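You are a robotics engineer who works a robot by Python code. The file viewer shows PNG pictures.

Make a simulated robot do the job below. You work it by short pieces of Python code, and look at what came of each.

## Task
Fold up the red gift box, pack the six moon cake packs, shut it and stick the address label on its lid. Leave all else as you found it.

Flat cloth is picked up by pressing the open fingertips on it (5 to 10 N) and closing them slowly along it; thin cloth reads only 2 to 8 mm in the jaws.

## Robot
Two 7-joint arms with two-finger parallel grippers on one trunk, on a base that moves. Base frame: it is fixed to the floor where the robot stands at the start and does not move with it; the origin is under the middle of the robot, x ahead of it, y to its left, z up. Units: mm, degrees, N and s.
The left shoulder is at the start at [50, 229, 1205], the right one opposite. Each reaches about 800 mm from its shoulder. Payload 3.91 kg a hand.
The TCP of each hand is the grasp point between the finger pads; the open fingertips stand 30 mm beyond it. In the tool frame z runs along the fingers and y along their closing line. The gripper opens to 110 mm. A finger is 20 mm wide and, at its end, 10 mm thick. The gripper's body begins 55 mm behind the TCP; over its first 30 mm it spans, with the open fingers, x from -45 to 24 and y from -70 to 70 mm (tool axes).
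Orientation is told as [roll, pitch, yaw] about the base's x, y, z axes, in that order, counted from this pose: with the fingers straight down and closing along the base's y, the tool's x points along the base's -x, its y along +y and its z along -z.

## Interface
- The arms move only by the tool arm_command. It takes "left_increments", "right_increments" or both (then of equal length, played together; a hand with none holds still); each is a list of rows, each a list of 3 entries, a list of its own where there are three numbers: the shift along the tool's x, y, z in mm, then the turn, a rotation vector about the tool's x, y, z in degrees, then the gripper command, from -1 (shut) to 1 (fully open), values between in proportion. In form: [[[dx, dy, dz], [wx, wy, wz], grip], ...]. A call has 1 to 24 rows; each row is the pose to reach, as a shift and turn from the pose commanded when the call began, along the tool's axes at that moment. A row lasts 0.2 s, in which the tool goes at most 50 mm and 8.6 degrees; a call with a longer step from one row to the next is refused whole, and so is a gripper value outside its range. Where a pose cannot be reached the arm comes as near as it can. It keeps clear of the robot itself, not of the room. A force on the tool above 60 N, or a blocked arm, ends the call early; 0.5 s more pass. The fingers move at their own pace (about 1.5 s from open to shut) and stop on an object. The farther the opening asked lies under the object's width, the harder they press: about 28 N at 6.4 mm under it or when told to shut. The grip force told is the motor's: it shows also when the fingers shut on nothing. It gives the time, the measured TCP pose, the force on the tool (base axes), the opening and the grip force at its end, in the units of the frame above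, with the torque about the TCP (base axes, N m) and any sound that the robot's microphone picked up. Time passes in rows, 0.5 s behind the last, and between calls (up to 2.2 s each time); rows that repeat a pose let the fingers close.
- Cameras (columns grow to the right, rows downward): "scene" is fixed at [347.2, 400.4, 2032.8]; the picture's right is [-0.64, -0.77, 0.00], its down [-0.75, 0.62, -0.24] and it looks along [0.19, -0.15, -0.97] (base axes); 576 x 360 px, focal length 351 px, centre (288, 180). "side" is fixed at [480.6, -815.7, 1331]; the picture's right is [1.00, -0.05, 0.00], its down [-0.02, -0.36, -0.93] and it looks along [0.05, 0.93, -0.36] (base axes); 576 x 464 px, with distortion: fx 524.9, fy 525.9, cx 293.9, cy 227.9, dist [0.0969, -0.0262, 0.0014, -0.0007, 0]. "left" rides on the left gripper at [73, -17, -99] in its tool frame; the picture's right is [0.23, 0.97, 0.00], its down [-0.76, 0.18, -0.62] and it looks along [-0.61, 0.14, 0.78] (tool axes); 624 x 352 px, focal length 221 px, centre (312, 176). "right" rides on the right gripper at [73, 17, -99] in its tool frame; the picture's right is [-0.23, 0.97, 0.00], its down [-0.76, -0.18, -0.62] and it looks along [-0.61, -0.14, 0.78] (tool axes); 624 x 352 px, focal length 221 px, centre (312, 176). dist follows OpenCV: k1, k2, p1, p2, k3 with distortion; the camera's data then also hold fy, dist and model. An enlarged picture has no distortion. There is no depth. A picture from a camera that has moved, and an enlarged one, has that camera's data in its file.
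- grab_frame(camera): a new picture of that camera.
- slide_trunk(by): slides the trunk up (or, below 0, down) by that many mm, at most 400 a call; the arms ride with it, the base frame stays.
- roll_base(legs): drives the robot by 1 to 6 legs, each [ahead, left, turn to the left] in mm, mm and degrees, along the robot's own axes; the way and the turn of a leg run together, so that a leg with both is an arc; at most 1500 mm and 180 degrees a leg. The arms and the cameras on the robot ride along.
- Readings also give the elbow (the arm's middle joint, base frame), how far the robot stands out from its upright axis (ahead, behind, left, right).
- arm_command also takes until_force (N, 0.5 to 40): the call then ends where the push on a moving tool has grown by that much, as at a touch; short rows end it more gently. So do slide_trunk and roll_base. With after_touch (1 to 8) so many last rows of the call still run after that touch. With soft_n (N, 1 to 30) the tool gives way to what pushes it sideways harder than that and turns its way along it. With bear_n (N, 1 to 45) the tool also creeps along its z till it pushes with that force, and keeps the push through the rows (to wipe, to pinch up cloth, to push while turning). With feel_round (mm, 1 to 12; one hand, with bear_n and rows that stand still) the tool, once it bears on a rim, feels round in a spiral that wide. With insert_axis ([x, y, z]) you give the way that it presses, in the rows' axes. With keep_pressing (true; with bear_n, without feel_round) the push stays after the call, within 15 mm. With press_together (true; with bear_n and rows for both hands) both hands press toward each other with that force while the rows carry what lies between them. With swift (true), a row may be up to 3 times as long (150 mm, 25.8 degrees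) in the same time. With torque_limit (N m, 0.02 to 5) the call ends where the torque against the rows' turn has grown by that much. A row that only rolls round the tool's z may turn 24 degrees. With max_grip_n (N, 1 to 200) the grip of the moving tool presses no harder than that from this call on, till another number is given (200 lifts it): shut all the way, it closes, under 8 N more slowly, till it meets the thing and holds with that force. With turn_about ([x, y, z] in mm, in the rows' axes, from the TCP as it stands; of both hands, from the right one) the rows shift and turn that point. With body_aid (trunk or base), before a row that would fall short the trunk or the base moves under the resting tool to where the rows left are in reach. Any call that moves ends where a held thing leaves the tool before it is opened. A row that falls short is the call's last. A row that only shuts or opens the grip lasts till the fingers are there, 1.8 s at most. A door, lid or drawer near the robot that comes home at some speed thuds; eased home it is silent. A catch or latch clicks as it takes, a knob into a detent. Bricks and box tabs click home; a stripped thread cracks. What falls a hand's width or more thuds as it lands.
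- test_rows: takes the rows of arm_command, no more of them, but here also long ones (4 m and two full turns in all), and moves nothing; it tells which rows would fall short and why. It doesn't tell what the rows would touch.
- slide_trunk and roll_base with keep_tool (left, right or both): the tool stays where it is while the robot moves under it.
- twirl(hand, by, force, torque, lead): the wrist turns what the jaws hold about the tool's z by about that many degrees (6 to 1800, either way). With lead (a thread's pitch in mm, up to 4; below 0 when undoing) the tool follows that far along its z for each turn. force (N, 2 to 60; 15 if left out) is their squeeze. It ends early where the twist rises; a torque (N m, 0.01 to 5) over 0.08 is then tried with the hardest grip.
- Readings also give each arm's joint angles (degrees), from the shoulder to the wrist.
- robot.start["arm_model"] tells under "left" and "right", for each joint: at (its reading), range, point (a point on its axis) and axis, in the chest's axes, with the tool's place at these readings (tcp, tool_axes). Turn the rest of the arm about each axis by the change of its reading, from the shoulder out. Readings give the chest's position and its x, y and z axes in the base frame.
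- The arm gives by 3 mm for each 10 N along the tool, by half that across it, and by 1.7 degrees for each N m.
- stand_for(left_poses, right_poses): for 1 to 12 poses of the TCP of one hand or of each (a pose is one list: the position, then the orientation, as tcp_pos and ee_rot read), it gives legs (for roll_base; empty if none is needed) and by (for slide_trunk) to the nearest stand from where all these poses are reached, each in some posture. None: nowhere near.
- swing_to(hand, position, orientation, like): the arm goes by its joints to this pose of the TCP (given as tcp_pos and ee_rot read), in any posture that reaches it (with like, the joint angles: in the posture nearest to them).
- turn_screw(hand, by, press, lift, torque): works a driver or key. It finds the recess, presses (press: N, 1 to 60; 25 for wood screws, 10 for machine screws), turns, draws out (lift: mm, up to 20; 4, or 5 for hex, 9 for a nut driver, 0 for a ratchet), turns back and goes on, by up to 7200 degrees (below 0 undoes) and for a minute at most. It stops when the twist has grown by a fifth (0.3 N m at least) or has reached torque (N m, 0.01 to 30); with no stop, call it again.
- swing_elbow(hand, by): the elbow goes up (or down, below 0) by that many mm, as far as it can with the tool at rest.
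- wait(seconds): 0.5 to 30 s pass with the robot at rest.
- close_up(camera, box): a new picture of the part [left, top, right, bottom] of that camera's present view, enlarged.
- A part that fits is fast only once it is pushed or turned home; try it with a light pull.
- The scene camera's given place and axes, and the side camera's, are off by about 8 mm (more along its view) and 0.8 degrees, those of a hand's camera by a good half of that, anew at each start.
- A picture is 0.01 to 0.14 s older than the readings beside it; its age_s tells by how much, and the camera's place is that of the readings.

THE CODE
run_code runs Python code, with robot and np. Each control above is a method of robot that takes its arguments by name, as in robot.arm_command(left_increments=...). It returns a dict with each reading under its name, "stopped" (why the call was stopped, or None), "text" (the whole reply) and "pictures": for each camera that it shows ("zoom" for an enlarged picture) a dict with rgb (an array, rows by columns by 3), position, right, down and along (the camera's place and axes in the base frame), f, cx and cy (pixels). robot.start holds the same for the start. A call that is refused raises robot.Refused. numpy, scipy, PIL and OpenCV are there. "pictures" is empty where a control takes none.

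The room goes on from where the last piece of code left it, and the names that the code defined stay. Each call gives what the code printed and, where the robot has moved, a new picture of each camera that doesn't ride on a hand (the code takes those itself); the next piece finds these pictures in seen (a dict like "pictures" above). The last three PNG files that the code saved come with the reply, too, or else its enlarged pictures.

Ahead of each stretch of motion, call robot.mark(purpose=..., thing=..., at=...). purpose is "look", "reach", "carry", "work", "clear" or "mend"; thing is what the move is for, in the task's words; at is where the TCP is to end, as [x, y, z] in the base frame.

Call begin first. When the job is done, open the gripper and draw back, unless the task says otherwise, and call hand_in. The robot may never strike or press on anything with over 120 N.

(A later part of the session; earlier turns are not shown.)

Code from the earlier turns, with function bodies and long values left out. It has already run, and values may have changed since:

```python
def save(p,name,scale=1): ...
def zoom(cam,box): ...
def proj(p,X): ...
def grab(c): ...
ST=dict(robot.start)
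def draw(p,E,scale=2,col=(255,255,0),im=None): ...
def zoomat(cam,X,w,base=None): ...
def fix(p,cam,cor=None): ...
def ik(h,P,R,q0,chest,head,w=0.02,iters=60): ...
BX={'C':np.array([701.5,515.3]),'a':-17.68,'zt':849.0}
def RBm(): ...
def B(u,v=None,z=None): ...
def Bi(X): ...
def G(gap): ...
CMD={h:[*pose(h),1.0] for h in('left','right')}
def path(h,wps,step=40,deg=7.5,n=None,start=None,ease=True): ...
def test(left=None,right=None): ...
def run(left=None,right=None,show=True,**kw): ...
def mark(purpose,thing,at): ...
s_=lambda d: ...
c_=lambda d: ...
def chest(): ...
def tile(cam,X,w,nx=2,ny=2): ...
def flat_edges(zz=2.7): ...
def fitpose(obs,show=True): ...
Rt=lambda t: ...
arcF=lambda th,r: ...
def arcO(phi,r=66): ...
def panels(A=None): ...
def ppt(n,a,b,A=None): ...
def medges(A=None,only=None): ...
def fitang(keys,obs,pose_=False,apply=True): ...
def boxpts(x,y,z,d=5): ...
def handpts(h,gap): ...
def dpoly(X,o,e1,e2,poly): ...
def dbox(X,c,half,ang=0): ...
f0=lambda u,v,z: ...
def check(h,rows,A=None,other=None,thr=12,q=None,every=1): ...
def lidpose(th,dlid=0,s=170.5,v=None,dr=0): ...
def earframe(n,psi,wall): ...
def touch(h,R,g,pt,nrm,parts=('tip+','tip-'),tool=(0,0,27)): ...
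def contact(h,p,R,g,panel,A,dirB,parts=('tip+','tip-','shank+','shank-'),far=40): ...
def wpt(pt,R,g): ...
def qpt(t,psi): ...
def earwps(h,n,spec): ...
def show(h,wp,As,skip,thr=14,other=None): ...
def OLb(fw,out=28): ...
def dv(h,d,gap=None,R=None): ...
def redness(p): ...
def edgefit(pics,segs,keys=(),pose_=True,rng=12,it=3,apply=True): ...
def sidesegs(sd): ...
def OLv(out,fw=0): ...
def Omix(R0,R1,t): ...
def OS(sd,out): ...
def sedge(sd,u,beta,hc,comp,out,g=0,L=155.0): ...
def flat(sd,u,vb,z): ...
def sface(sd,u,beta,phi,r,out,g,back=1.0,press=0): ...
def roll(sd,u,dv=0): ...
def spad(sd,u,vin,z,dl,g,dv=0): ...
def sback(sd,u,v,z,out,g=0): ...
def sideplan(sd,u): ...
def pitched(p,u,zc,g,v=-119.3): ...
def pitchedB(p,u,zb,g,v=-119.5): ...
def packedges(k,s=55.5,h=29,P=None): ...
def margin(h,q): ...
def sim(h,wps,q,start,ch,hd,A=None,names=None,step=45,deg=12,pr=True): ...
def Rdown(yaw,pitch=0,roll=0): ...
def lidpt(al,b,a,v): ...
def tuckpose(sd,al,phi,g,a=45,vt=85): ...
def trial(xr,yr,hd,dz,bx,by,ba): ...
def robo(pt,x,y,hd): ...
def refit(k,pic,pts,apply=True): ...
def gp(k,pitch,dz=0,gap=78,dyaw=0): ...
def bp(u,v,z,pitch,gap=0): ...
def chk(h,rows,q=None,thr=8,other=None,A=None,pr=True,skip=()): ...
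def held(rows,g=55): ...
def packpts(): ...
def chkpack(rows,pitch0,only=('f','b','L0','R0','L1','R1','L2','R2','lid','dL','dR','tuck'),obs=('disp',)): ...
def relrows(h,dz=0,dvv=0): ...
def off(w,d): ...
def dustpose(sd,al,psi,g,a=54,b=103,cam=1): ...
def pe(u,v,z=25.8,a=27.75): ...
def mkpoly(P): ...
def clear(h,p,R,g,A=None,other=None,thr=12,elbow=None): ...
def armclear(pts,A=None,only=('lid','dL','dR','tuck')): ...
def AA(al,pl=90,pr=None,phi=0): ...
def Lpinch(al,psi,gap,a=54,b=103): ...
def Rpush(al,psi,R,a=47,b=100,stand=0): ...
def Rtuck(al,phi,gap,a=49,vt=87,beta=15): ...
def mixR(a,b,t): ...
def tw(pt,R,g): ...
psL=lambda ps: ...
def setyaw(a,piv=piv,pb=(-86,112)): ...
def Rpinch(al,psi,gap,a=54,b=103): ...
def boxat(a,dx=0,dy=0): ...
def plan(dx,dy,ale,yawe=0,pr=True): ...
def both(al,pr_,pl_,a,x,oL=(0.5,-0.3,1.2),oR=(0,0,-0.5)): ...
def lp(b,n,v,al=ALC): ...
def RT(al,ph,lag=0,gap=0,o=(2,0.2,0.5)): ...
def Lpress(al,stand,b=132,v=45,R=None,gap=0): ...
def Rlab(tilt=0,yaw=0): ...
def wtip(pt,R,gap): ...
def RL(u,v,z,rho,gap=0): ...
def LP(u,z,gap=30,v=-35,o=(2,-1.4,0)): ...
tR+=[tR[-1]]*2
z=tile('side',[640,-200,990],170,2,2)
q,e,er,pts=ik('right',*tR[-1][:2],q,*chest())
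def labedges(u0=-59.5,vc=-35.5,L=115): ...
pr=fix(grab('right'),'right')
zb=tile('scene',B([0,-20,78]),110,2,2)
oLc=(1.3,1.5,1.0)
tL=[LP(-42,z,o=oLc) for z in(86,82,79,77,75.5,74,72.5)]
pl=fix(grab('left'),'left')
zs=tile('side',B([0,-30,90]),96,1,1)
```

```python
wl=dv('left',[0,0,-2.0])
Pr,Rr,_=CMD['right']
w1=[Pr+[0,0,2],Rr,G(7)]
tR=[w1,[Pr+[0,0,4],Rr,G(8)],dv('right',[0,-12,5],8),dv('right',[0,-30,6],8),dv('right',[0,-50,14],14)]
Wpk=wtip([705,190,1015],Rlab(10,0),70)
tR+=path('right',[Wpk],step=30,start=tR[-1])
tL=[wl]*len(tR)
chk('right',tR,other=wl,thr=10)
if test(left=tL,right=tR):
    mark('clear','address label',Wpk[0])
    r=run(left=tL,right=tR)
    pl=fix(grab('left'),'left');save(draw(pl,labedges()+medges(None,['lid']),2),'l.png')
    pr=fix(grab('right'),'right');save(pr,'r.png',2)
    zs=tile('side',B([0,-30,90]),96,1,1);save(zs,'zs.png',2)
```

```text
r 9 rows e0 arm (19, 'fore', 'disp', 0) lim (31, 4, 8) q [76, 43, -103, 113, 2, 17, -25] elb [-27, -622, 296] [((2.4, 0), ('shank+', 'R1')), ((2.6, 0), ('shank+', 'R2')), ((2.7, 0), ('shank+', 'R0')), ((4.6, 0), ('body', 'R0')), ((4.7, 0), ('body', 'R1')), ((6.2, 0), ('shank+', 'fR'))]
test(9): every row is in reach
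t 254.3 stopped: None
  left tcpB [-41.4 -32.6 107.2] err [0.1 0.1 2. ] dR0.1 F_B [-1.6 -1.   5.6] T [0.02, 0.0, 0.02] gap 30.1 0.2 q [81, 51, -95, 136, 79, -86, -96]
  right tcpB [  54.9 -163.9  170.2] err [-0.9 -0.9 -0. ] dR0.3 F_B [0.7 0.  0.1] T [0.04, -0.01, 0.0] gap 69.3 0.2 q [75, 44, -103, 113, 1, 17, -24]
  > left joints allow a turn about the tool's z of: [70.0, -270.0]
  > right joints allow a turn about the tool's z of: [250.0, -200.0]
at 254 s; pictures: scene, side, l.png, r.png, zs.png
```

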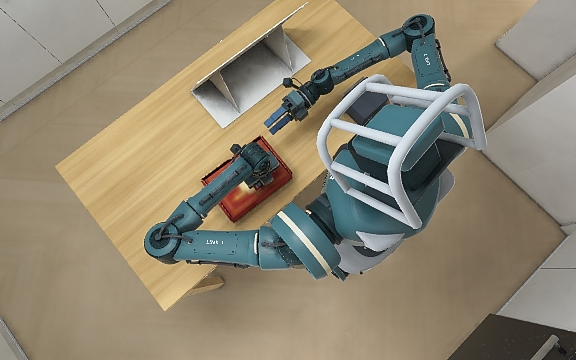

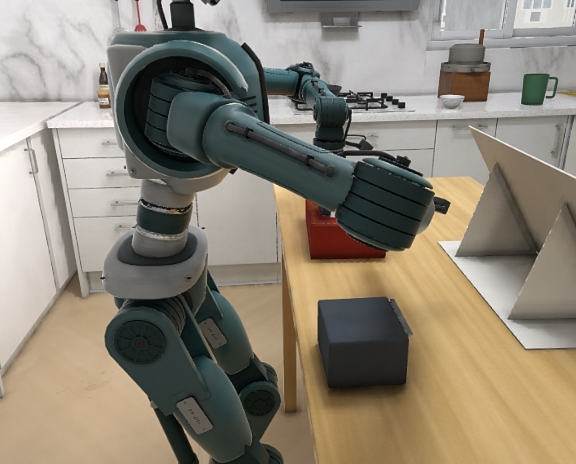

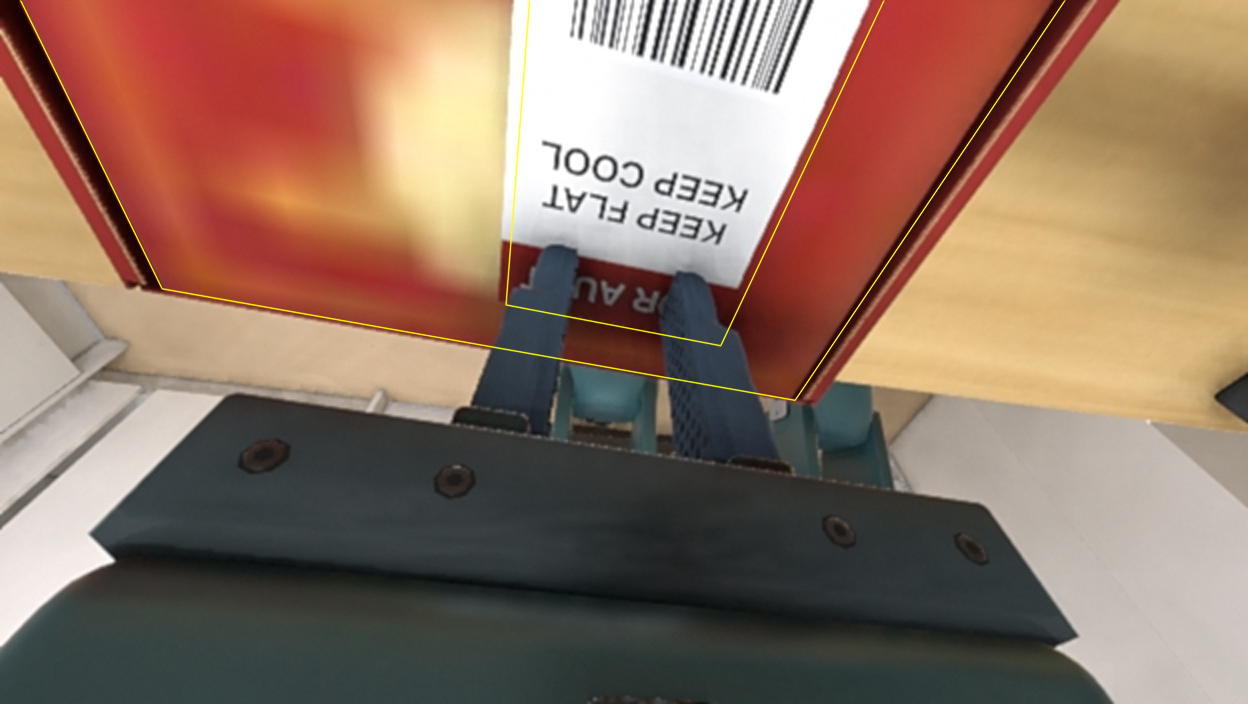

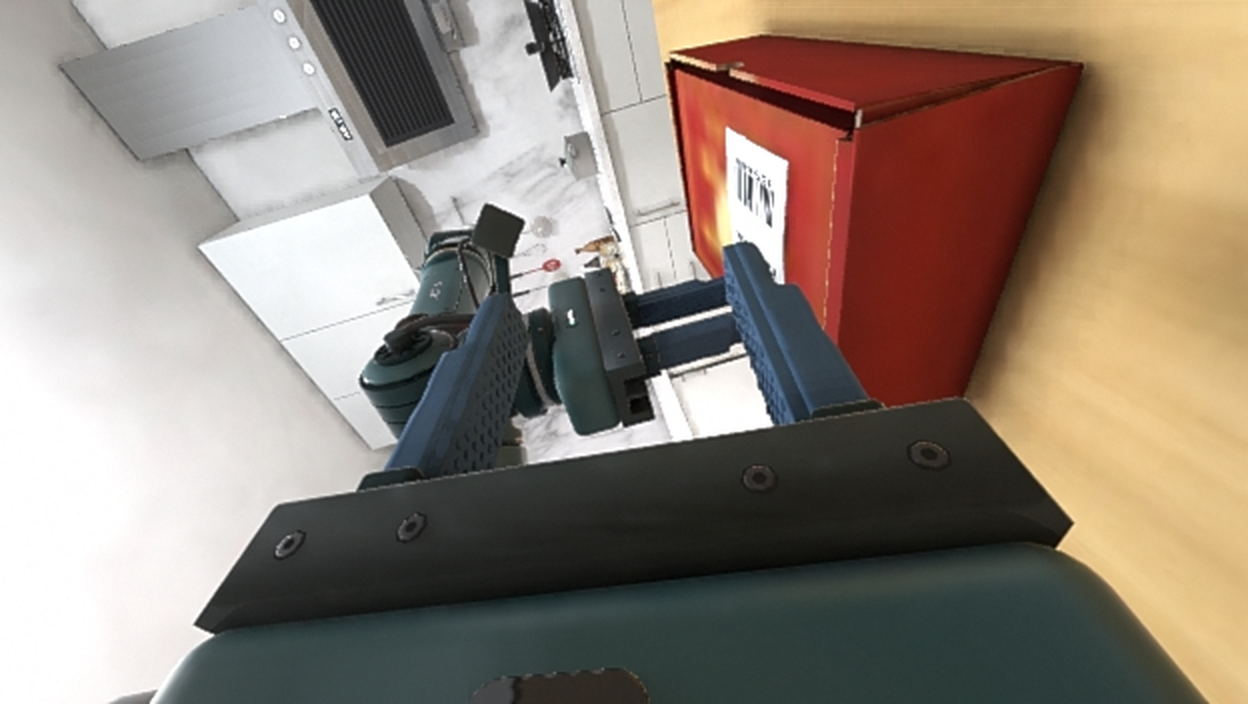

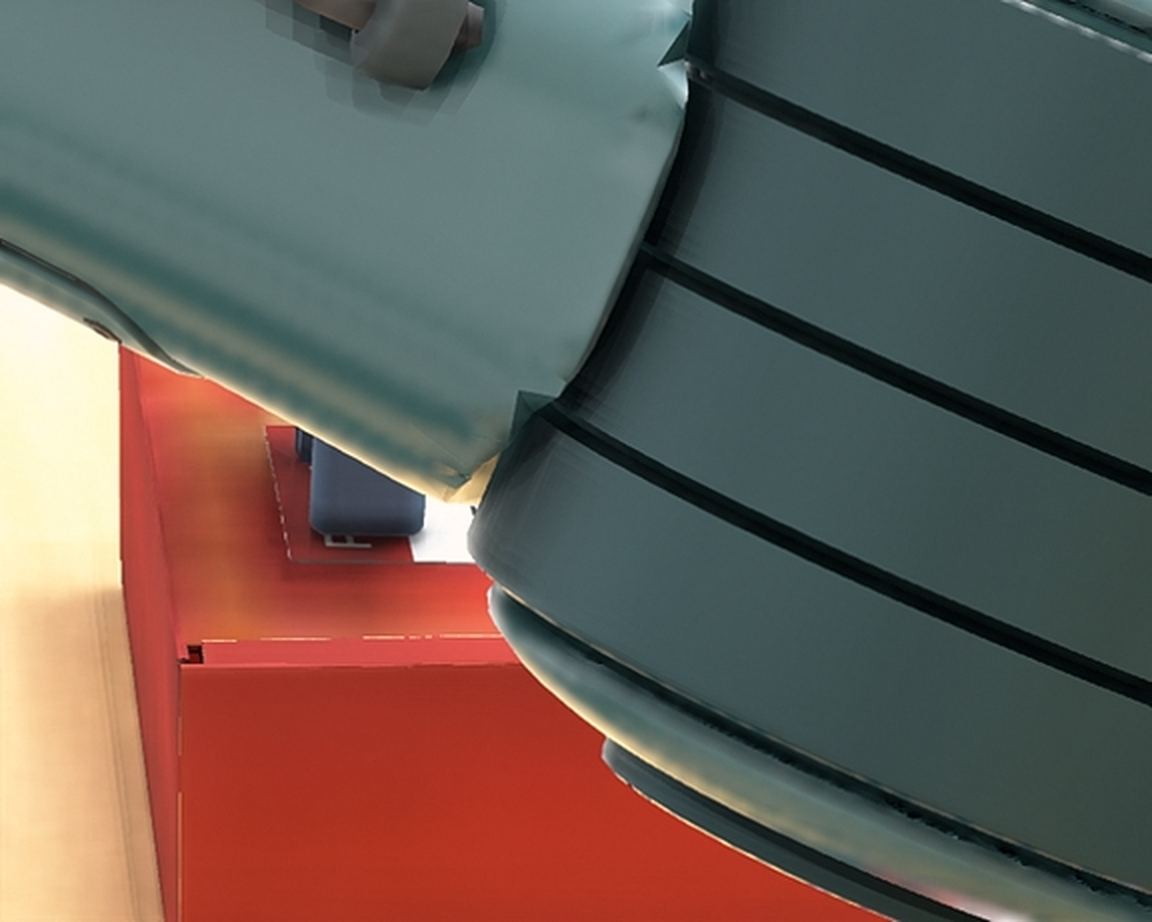

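```python
for k in range(2):
    dz0=-1.1-(1.6 if k==0 else 0)
    tL=[dv('left',[3,0,9]),dv('left',[30,0,10]),dv('left',[39,0,4]),dv('left',[39,0,dz0])]
    mark('work','address label',tL[-1][0])
    r=run(left=tL)
pl=fix(grab('left'),'left');save(draw(pl,labedges()+medges(None,['lid']),2),'l.png')
pr=fix(zoom('right',[310,10,490,111.5]),'right');save(pr,'r.png',2)
```

```text
t 255.3 stopped: None
  left tcpB [ -2.9 -32.3 107.4] err [-0.4  0.4  4.9] dR0.1 F_B [-1.3  0.6 10.8] T [0.02, -0.1, 0.03] gap 30.3 0.1 q [81, 49, -94, 128, 80, -86, -102]
  right tcpB [  54.8 -163.6  171.6] err [-1.  -0.6  1.4] dR0.3 F_B [-0.3  0.7  0.6] T [0.02, 0.02, 0.02] gap 69.3 0.0 q [75, 44, -103, 113, 1, 17, -24]
  > left joints allow a turn about the tool's z of: [70.0, -280.0]
t 256.4 stopped: None
  left tcpB [ 36.5 -33.7 105.4] err [ 0. -1.  4.] dR0.1 F_B [-2.8  0.  10.4] T [0.02, 0.0, 0.04] gap 30.3 0.1 q [81, 46, -93, 120, 82, -86, -108]
  right tcpB [  54.8 -163.5  171.6] err [-1.  -0.5  1.4] dR0.3 F_B [-1.1 -0.7 -0.2] T [0.01, 0.01, -0.03] gap 69.3 0.0 q [75, 44, -103, 113, 1, 17, -24]
  > left joints allow a turn about the tool's z of: [60.0, -280.0]
at 256 s; pictures: scene, side, l.png, r.png
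```

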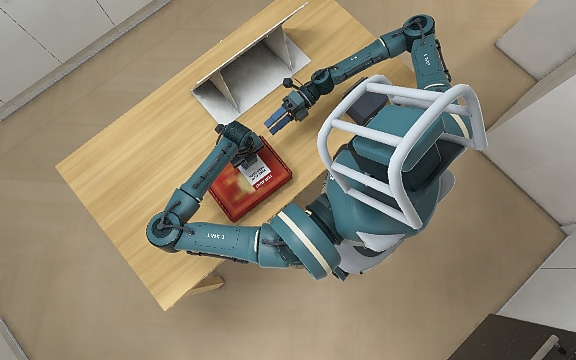

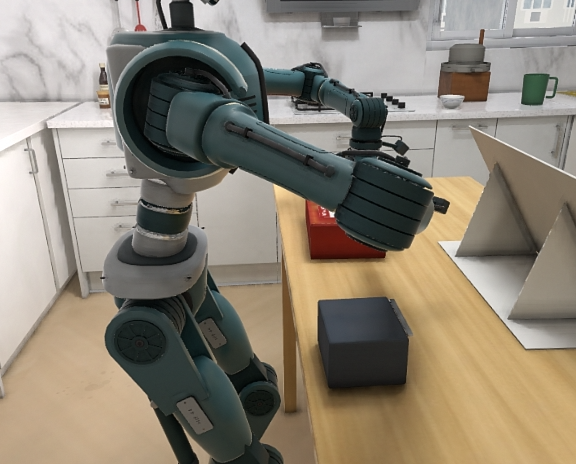

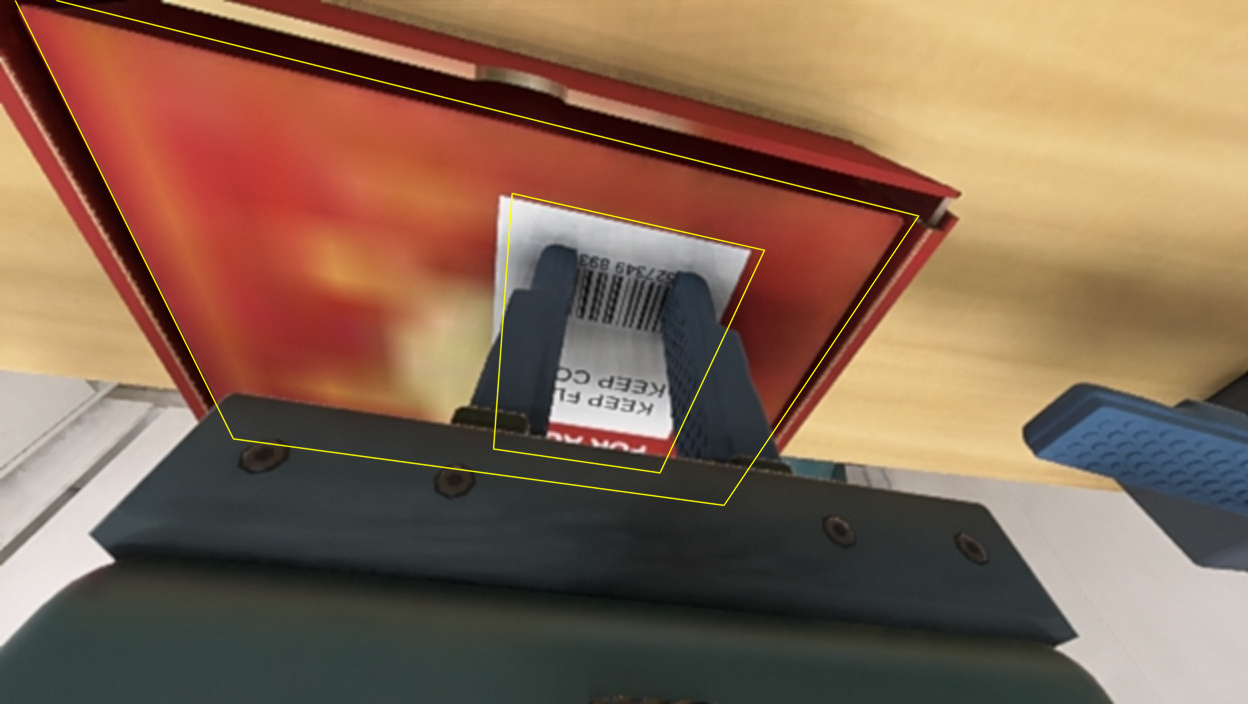

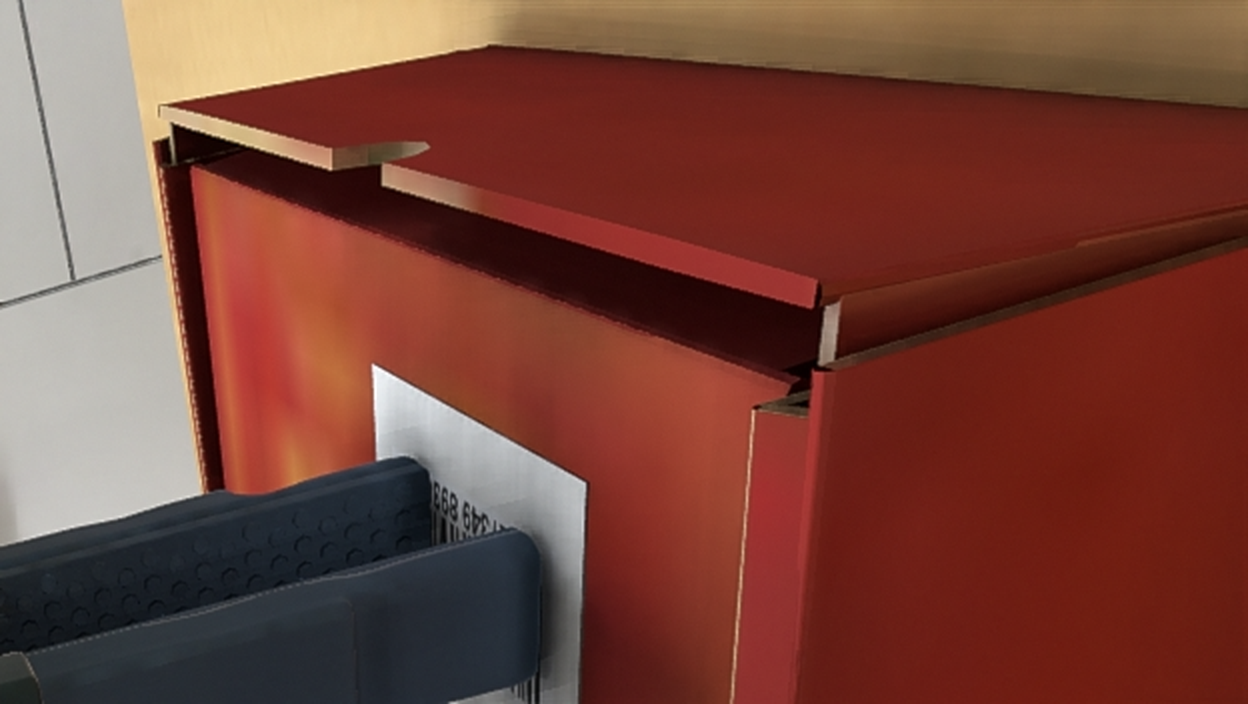

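```python
pr0=fix(zoom('right',[310,10,490,111.5]),'right')
obs=[(pr0,163/2,110/2,'f',121,74.5),(pr0,819/2,293/2,'f',-121,74.5),(pr0,492/2,47/2,'base',79.5,123.5),(pr0,824/2,371/2,'R0',80.5,76.5),(pr0,160/2,141/2,'L0',80.5,76.5)]
fitang(['f'],obs,True,apply=False)
Rf=Rlab(15,BX['a']+12)
def FP(u,v=-42,z=62,gap=3): return tw([u,v,z],Rf,gap)
aR=path('right',[tw([104,-95,125],mixR(CMD['right'][1],Rf,.55),25),FP(110,-52,78),FP(102)],step=28)
pu=[FP(u) for u in(98,95.5,93.5,91.5,89.5,87.5)]
q=chk('right',aR,other=CMD['left'],thr=14);chk('right',pu,q,other=CMD['left'],thr=10,A={'f':90})
for w in aR+pu: print(np.round(Bi(w[0]+w[1]@[0,0,30])),clear('right',*w,None,None,14)[:2])
test(right=aR+pu)
```

```text
{'f': 84.7} pose [-1.9  3.7  0.6] res [0.5 0.7 0.2 0.7 0.8]
r 7 rows e0 arm (77, 'fore', 'table', 6) lim (39, 2, 5) q [71, 16, -107, 73, -2, 35, -24] elb [20, -487, 255] [((4.8, 6), ('tip-', 'f')), ((6.6, 6), ('tip+', 'f')), ((9.7, 6), ('shank-', 'f')), ((9.8, 6), ('body', 'R0')), ((10.6, 6), ('shank+', 'f')), ((11.0, 6), ('body', 'R1'))]
r 6 rows e0 arm (77, 'fore', 'table', 0) lim (39, 2, 0) q [70, 17, -107, 77, -2, 32, -25] elb [19, -494, 254] [((-1.4, 4), ('tip-', 'f')), ((-1.3, 5), ('tip+', 'f')), ((0.5, 5), ('tip-', 'lid')), ((0.5, 5), ('tip-', 'tuck')), ((1.2, 5), ('shank-', 'f')), ((1.4, 5), ('tip+', 'tuck'))]
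[  74. -123.  155.] []
[  92. -111.  142.] []
[104. -96. 126.] []
[108. -79. 108.] []
[110. -62.  90.] [(13.9, 'tip+', 'f')]
[108. -47.  70.] [(11.1, 'tip-', 'f'), (11.9, 'tip+', 'f')]
[102. -42.  62.] [(4.8, 'tip-', 'f'), (6.6, 'tip+', 'f')]
[ 98. -42.  62.] [(0.9, 'tip-', 'f'), (2.6, 'tip+', 'f')]
[ 95. -42.  62.] [(-1.2, 'tip-', 'f'), (0.1, 'tip+', 'f')]
[ 94. -42.  62.] [(-1.4, 'tip+', 'f'), (-1.3, 'tip-', 'f')]
[ 92. -42.  62.] [(-1.4, 'tip+', 'f'), (-1.4, 'tip-', 'f')]
[ 89. -42.  62.] [(-1.4, 'tip+', 'f'), (-1.4, 'tip-', 'f')]
[ 88. -42.  62.] [(-1.4, 'shank+', 'f'), (-1.4, 'shank-', 'f')]
test(13): every row is in reach
at 256 s; pictures: scene, side, 799_zoom.png
```

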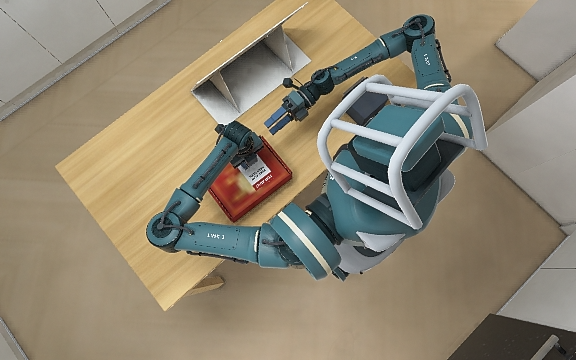

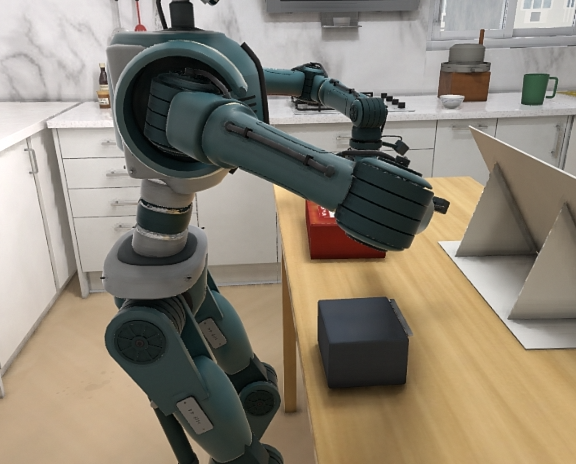

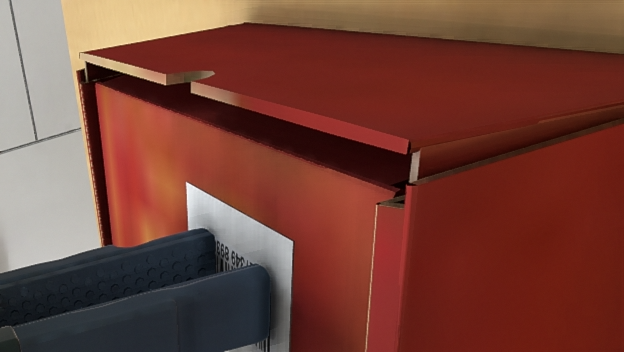

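```python
rows=aR+[FP(u) for u in(97,93,90)]
mark('work','front wall of the gift box',rows[-1][0])
r=run(right=rows)
pl=fix(grab('left'),'left');save(draw(pl,labedges()+medges({'f':90},['lid','f']),2),'l.png')
zb=tile('scene',B([0,0,78]),130,2,2);save(zb,'zb.png')
```

```text
t 258.7 stopped: None
  left tcpB [ 36.6 -33.7 105.4] err [ 0.1 -1.   4. ] dR0.2 F_B [-3.4  1.8 10.2] T [0.03, 0.0, 0.03] gap 30.3 0.0 q [81, 46, -93, 120, 82, -86, -108]
  right tcpB [ 96.7 -70.   69.6] err [ 0.7  0.3 -0.2] dR0.3 F_B [ 4.1 -0.8 -0.5] T [0.0, 0.0, -0.11] gap 6.7 0.0 q [70, 17, -108, 77, -1, 32, -25]
  > right joints allow a turn about the tool's z of: [230.0, -180.0]
at 259 s; pictures: scene, side, l.png, zb.png
```

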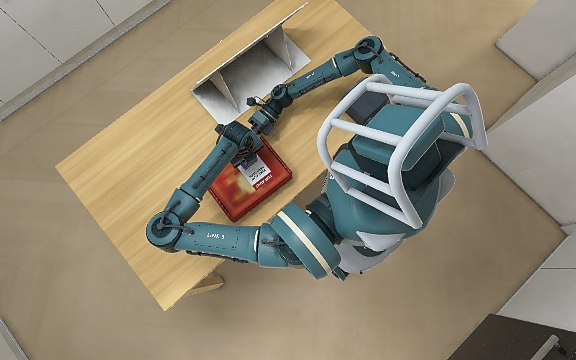

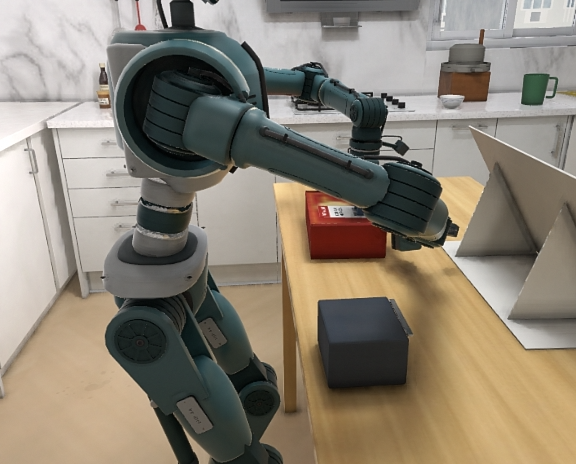

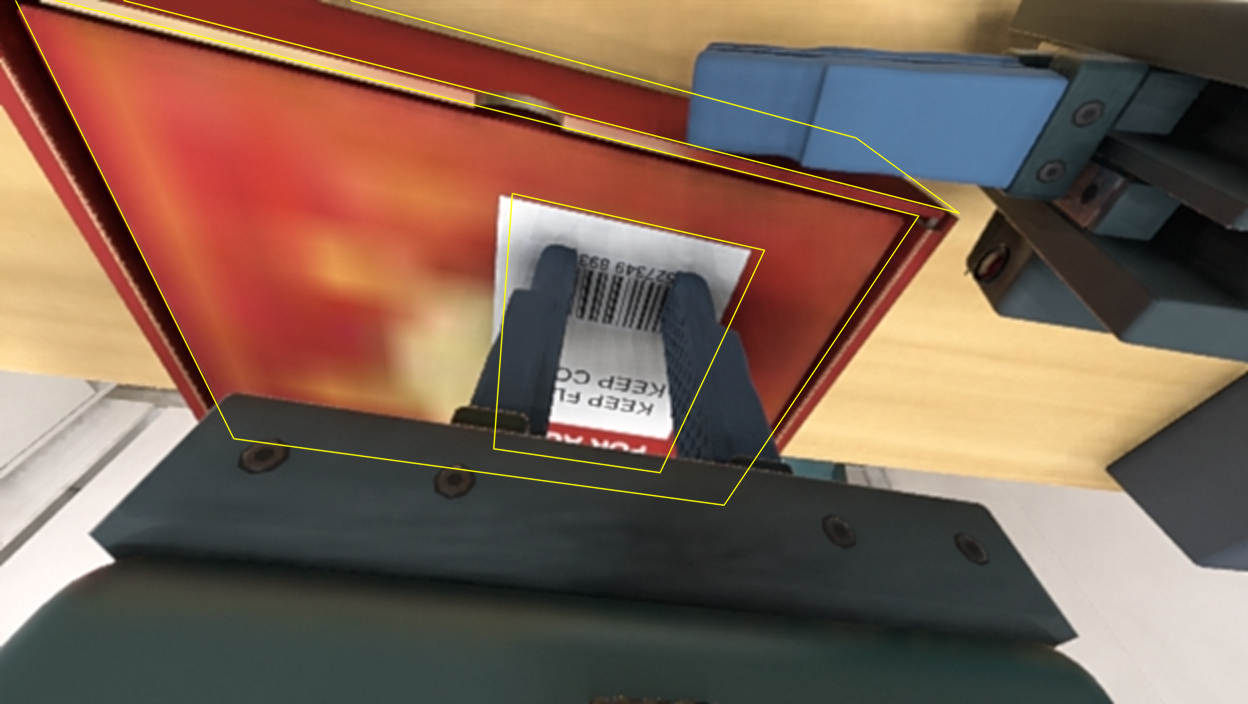

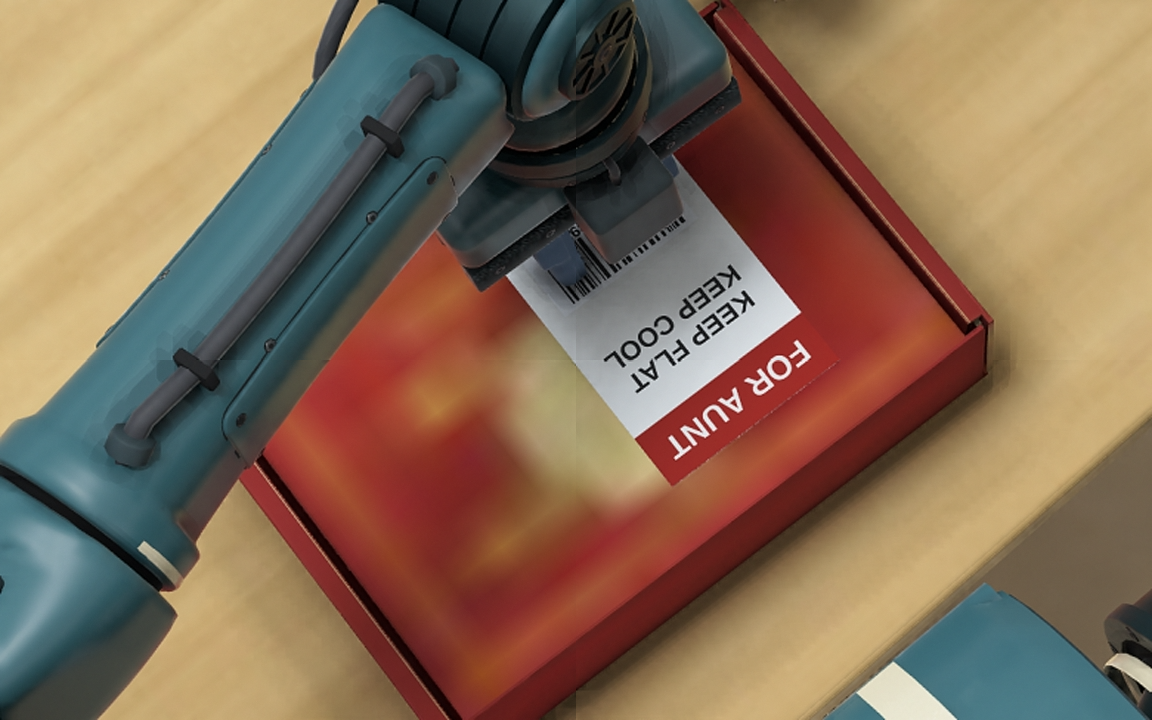

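```python
Wr=wtip([735,110,1030],Rlab(15,6),110)
tR=[FP(101,gap=7)]+path('right',[FP(111,-62,90,20),tw([108,-125,145],mixR(Rf,Wr[1],.5),70),Wr],step=30,start=FP(101,gap=7))
Wl=tw([35,190,185],Rdown(0,4,0),110)
tL=path('left',[dv('left',[0,0,30],34),dv('left',[0,70,85],70),Wl],n=len(tR))
chk('right',tR,other=tL,thr=12);chk('left',tL,other=tR,thr=12)
if test(left=tL,right=tR):
    mark('clear','gift box',Wl[0])
    r=run(left=tL,right=tR)
    zb=tile('scene',B([0,0,78]),130,2,2);save(zb,'zb.png')
    pr=fix(zoomat('right',B([30,-60,60]),180),'right');save(pr,'r.png',2)
    zs=tile('side',B([0,-60,60]),130,2,2);save(zs,'zs.png')
```

```text
r 9 rows e0 arm (77, 'fore', 'table', 0) lim (34, 3, 8) q [89, 50, -113, 105, -3, 37, -17] elb [-42, -651, 352] [((3.6, 0), ('tip-', 'f')), ((5.8, 0), ('tip+', 'f')), ((8.6, 0), ('shank-', 'f')), ((9.7, 0), ('body', 'R0')), ((9.9, 0), ('shank+', 'f')), ((11.0, 0), ('body', 'R1'))]
l 9 rows e0 arm (177, 'fore', 'stand', 0) lim (15, 6, 7) q [93, 79, -85, 112, 96, -100, -147] elb [-215, 326, 367] []
test(9): every row is in reach
t 261.0 stopped: None
  left tcpB [ 38.8 188.7 213.9] err [ 1.7 -1.4 -1. ] dR0.3 F_B [-0.7 -0.5  0.4] T [-0.0, 0.05, 0.0] gap 109.9 0.0 q [91, 78, -82, 112, 95, -101, -146]
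  right tcpB [  90.5 -241.4  186.5] err [-1.  -0.3 -1.3] dR0.2 F_B [-0.6 -0.3 -0.1] T [-0.01, -0.0, 0.01] gap 109.4 0.0 q [89, 50, -112, 106, -4, 38, -16]
  > left joints allow a turn about the tool's z of: [20.0, -310.0]
  > right joints allow a turn about the tool's z of: [220.0, -200.0]
at 261 s; pictures: scene, side, zb.png, r.png, zs.png
```

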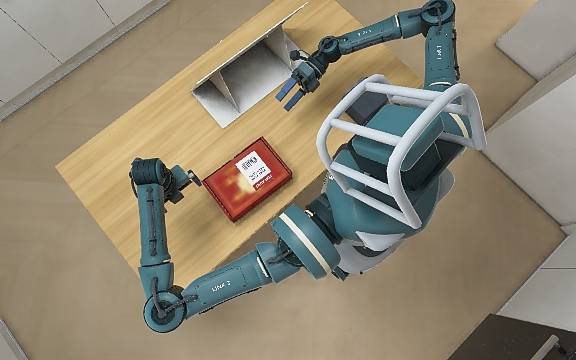

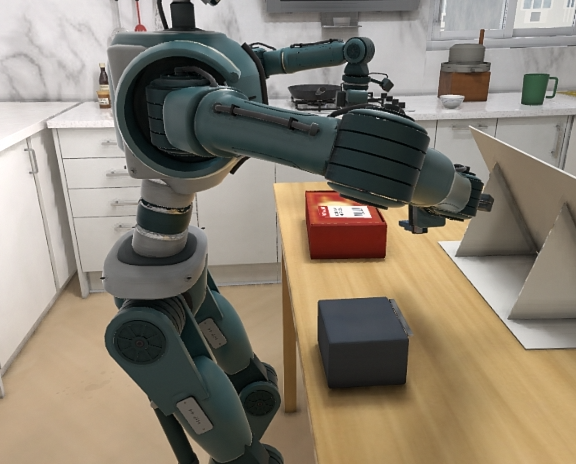

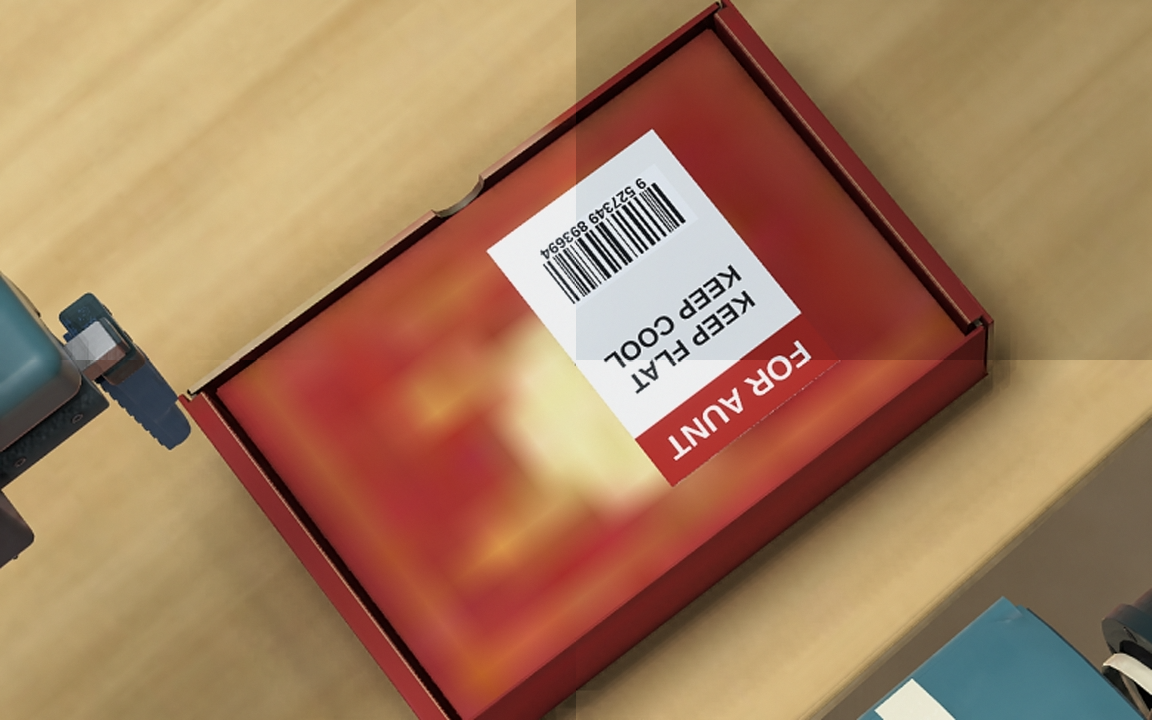

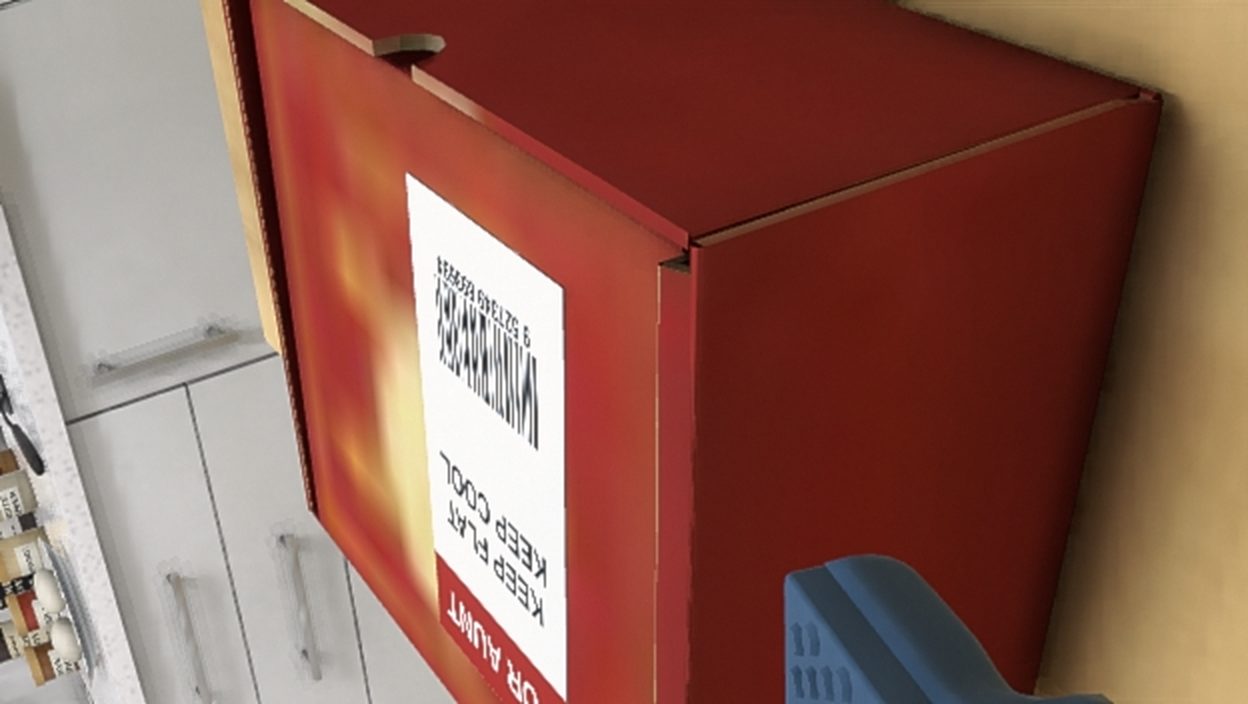

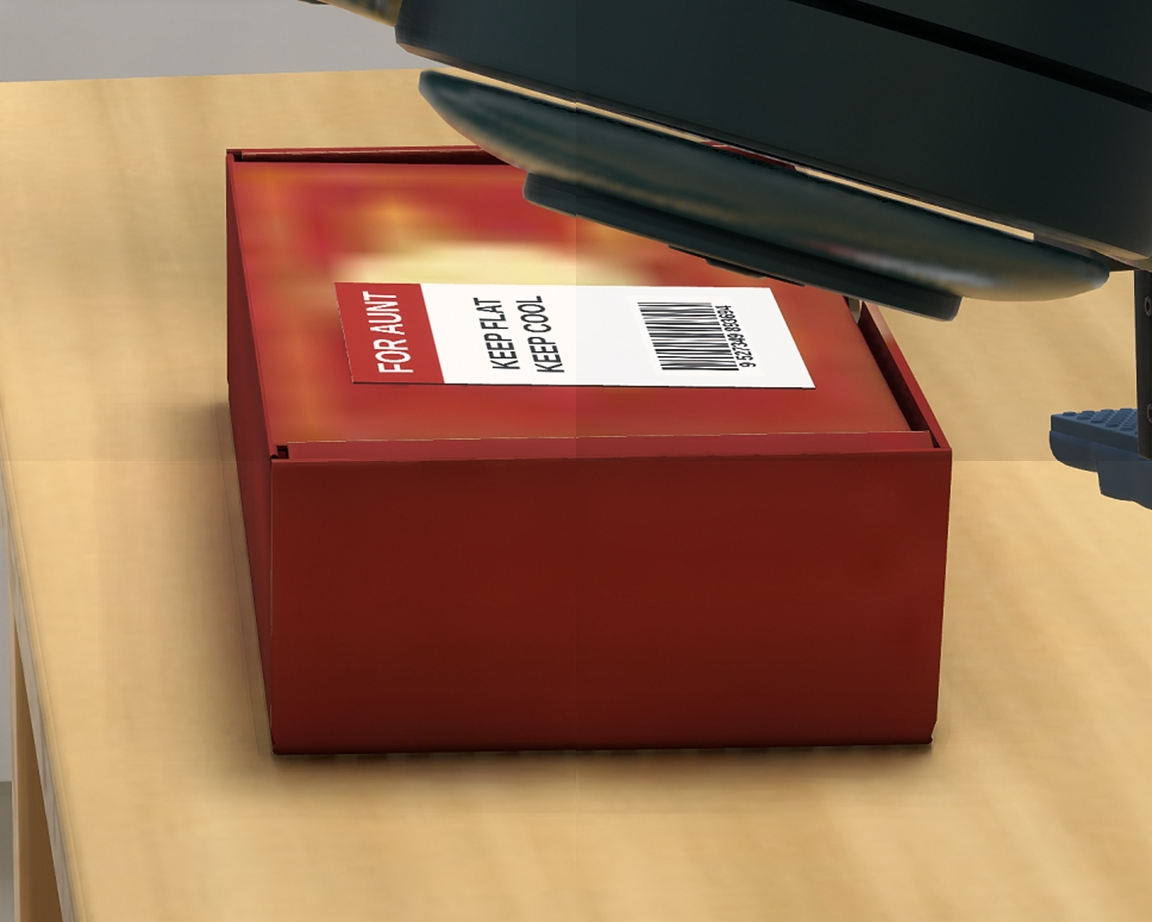

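```python
s0=robot.start['pictures']
a=grab('scene');b=grab('side')
save(np.vstack([s0['scene']['rgb'],a['rgb']]),'cmp1.png',2)
save(np.hstack([s0['side']['rgb'],b['rgb']]),'cmp2.png',1)
save((0.5*s0['side']['rgb']+0.5*b['rgb']).astype(np.uint8)[100:,250:],'cmp3.png',3)
```

```text
at 261 s; pictures: cmp1.png, cmp2.png, cmp3.png
```

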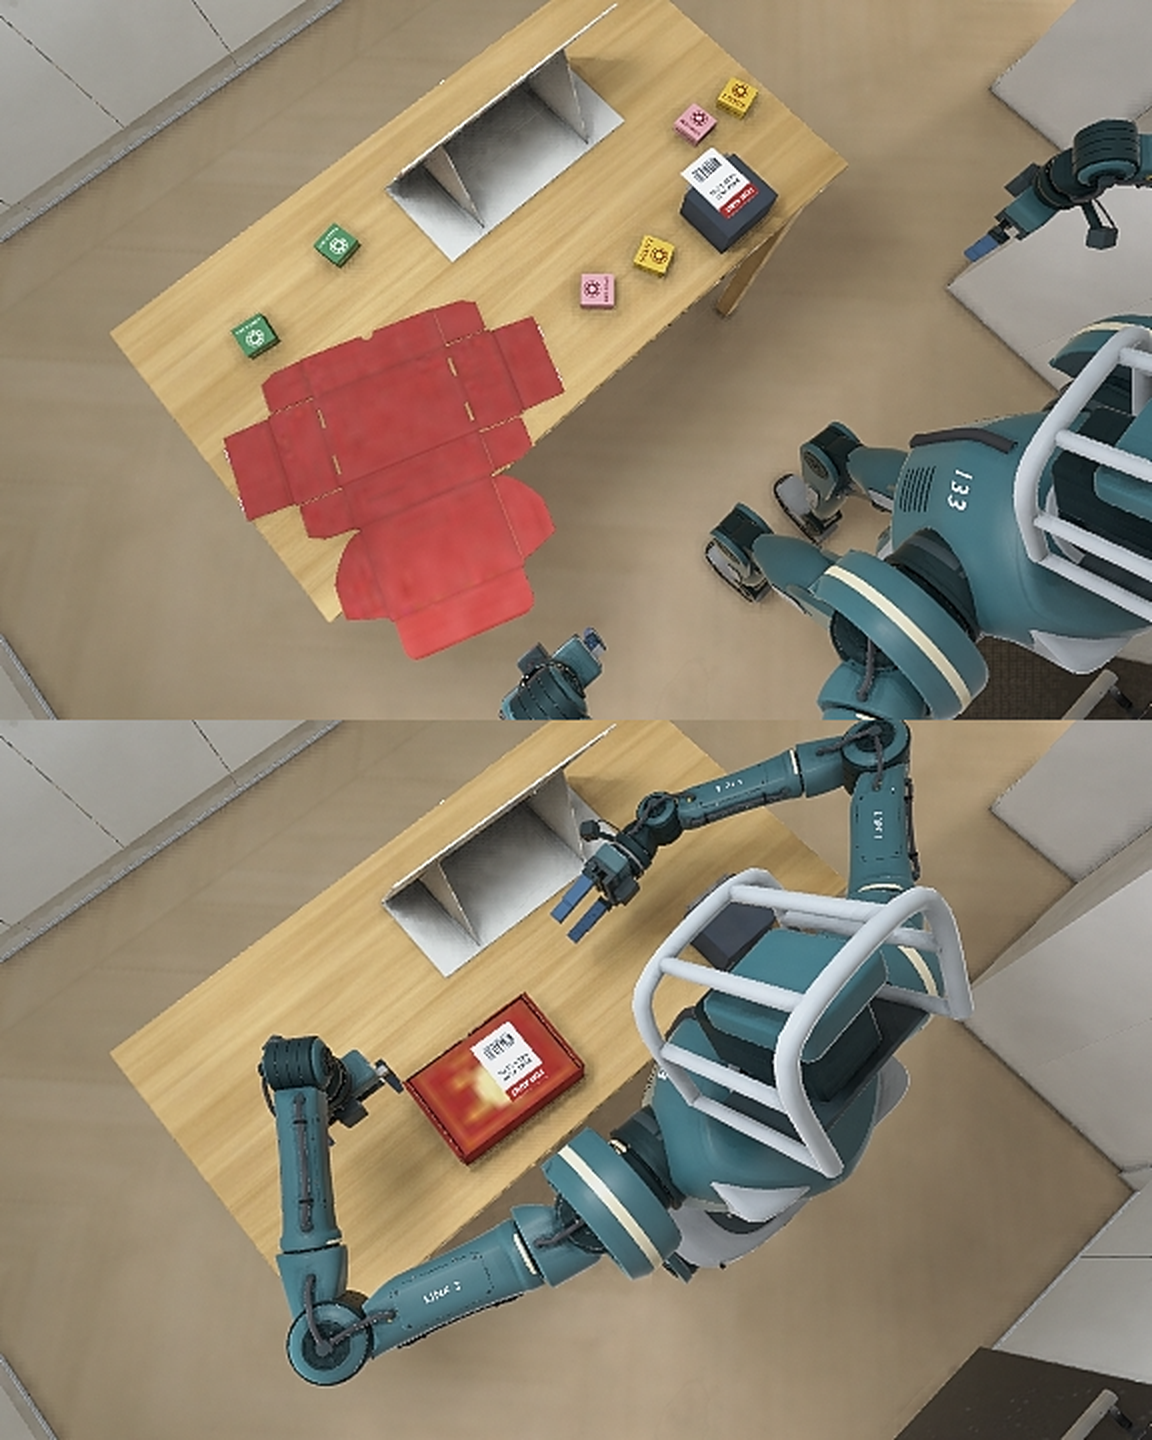

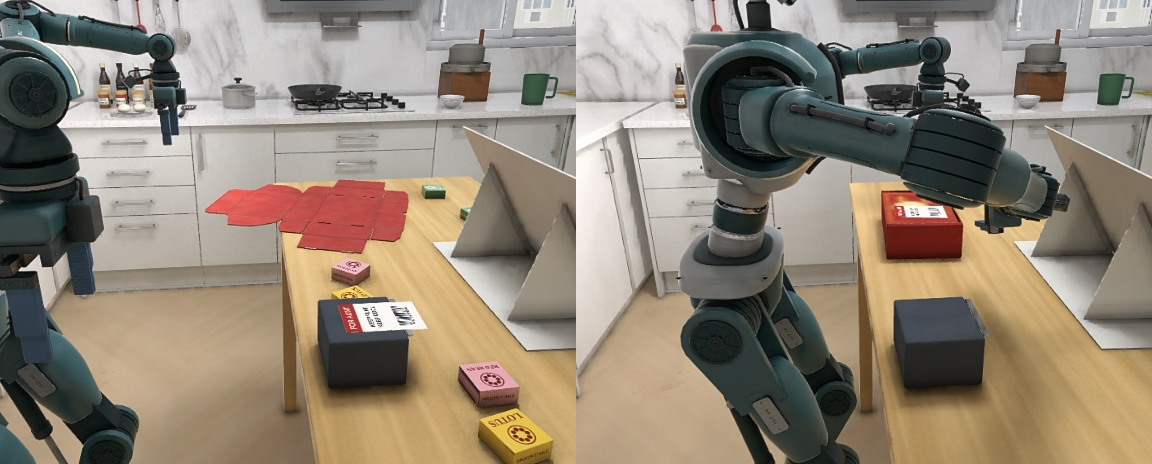

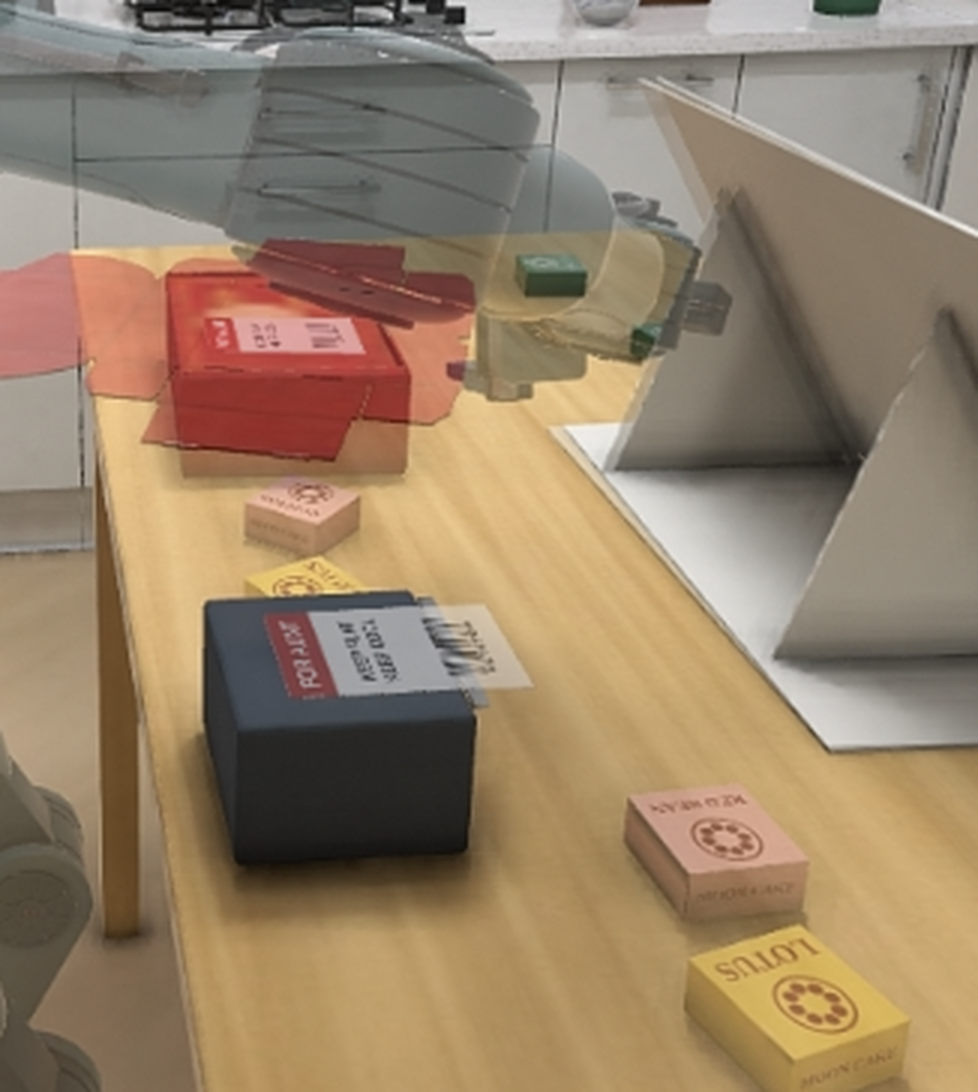

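Request:
hand_in()

```text
Handed in.
```

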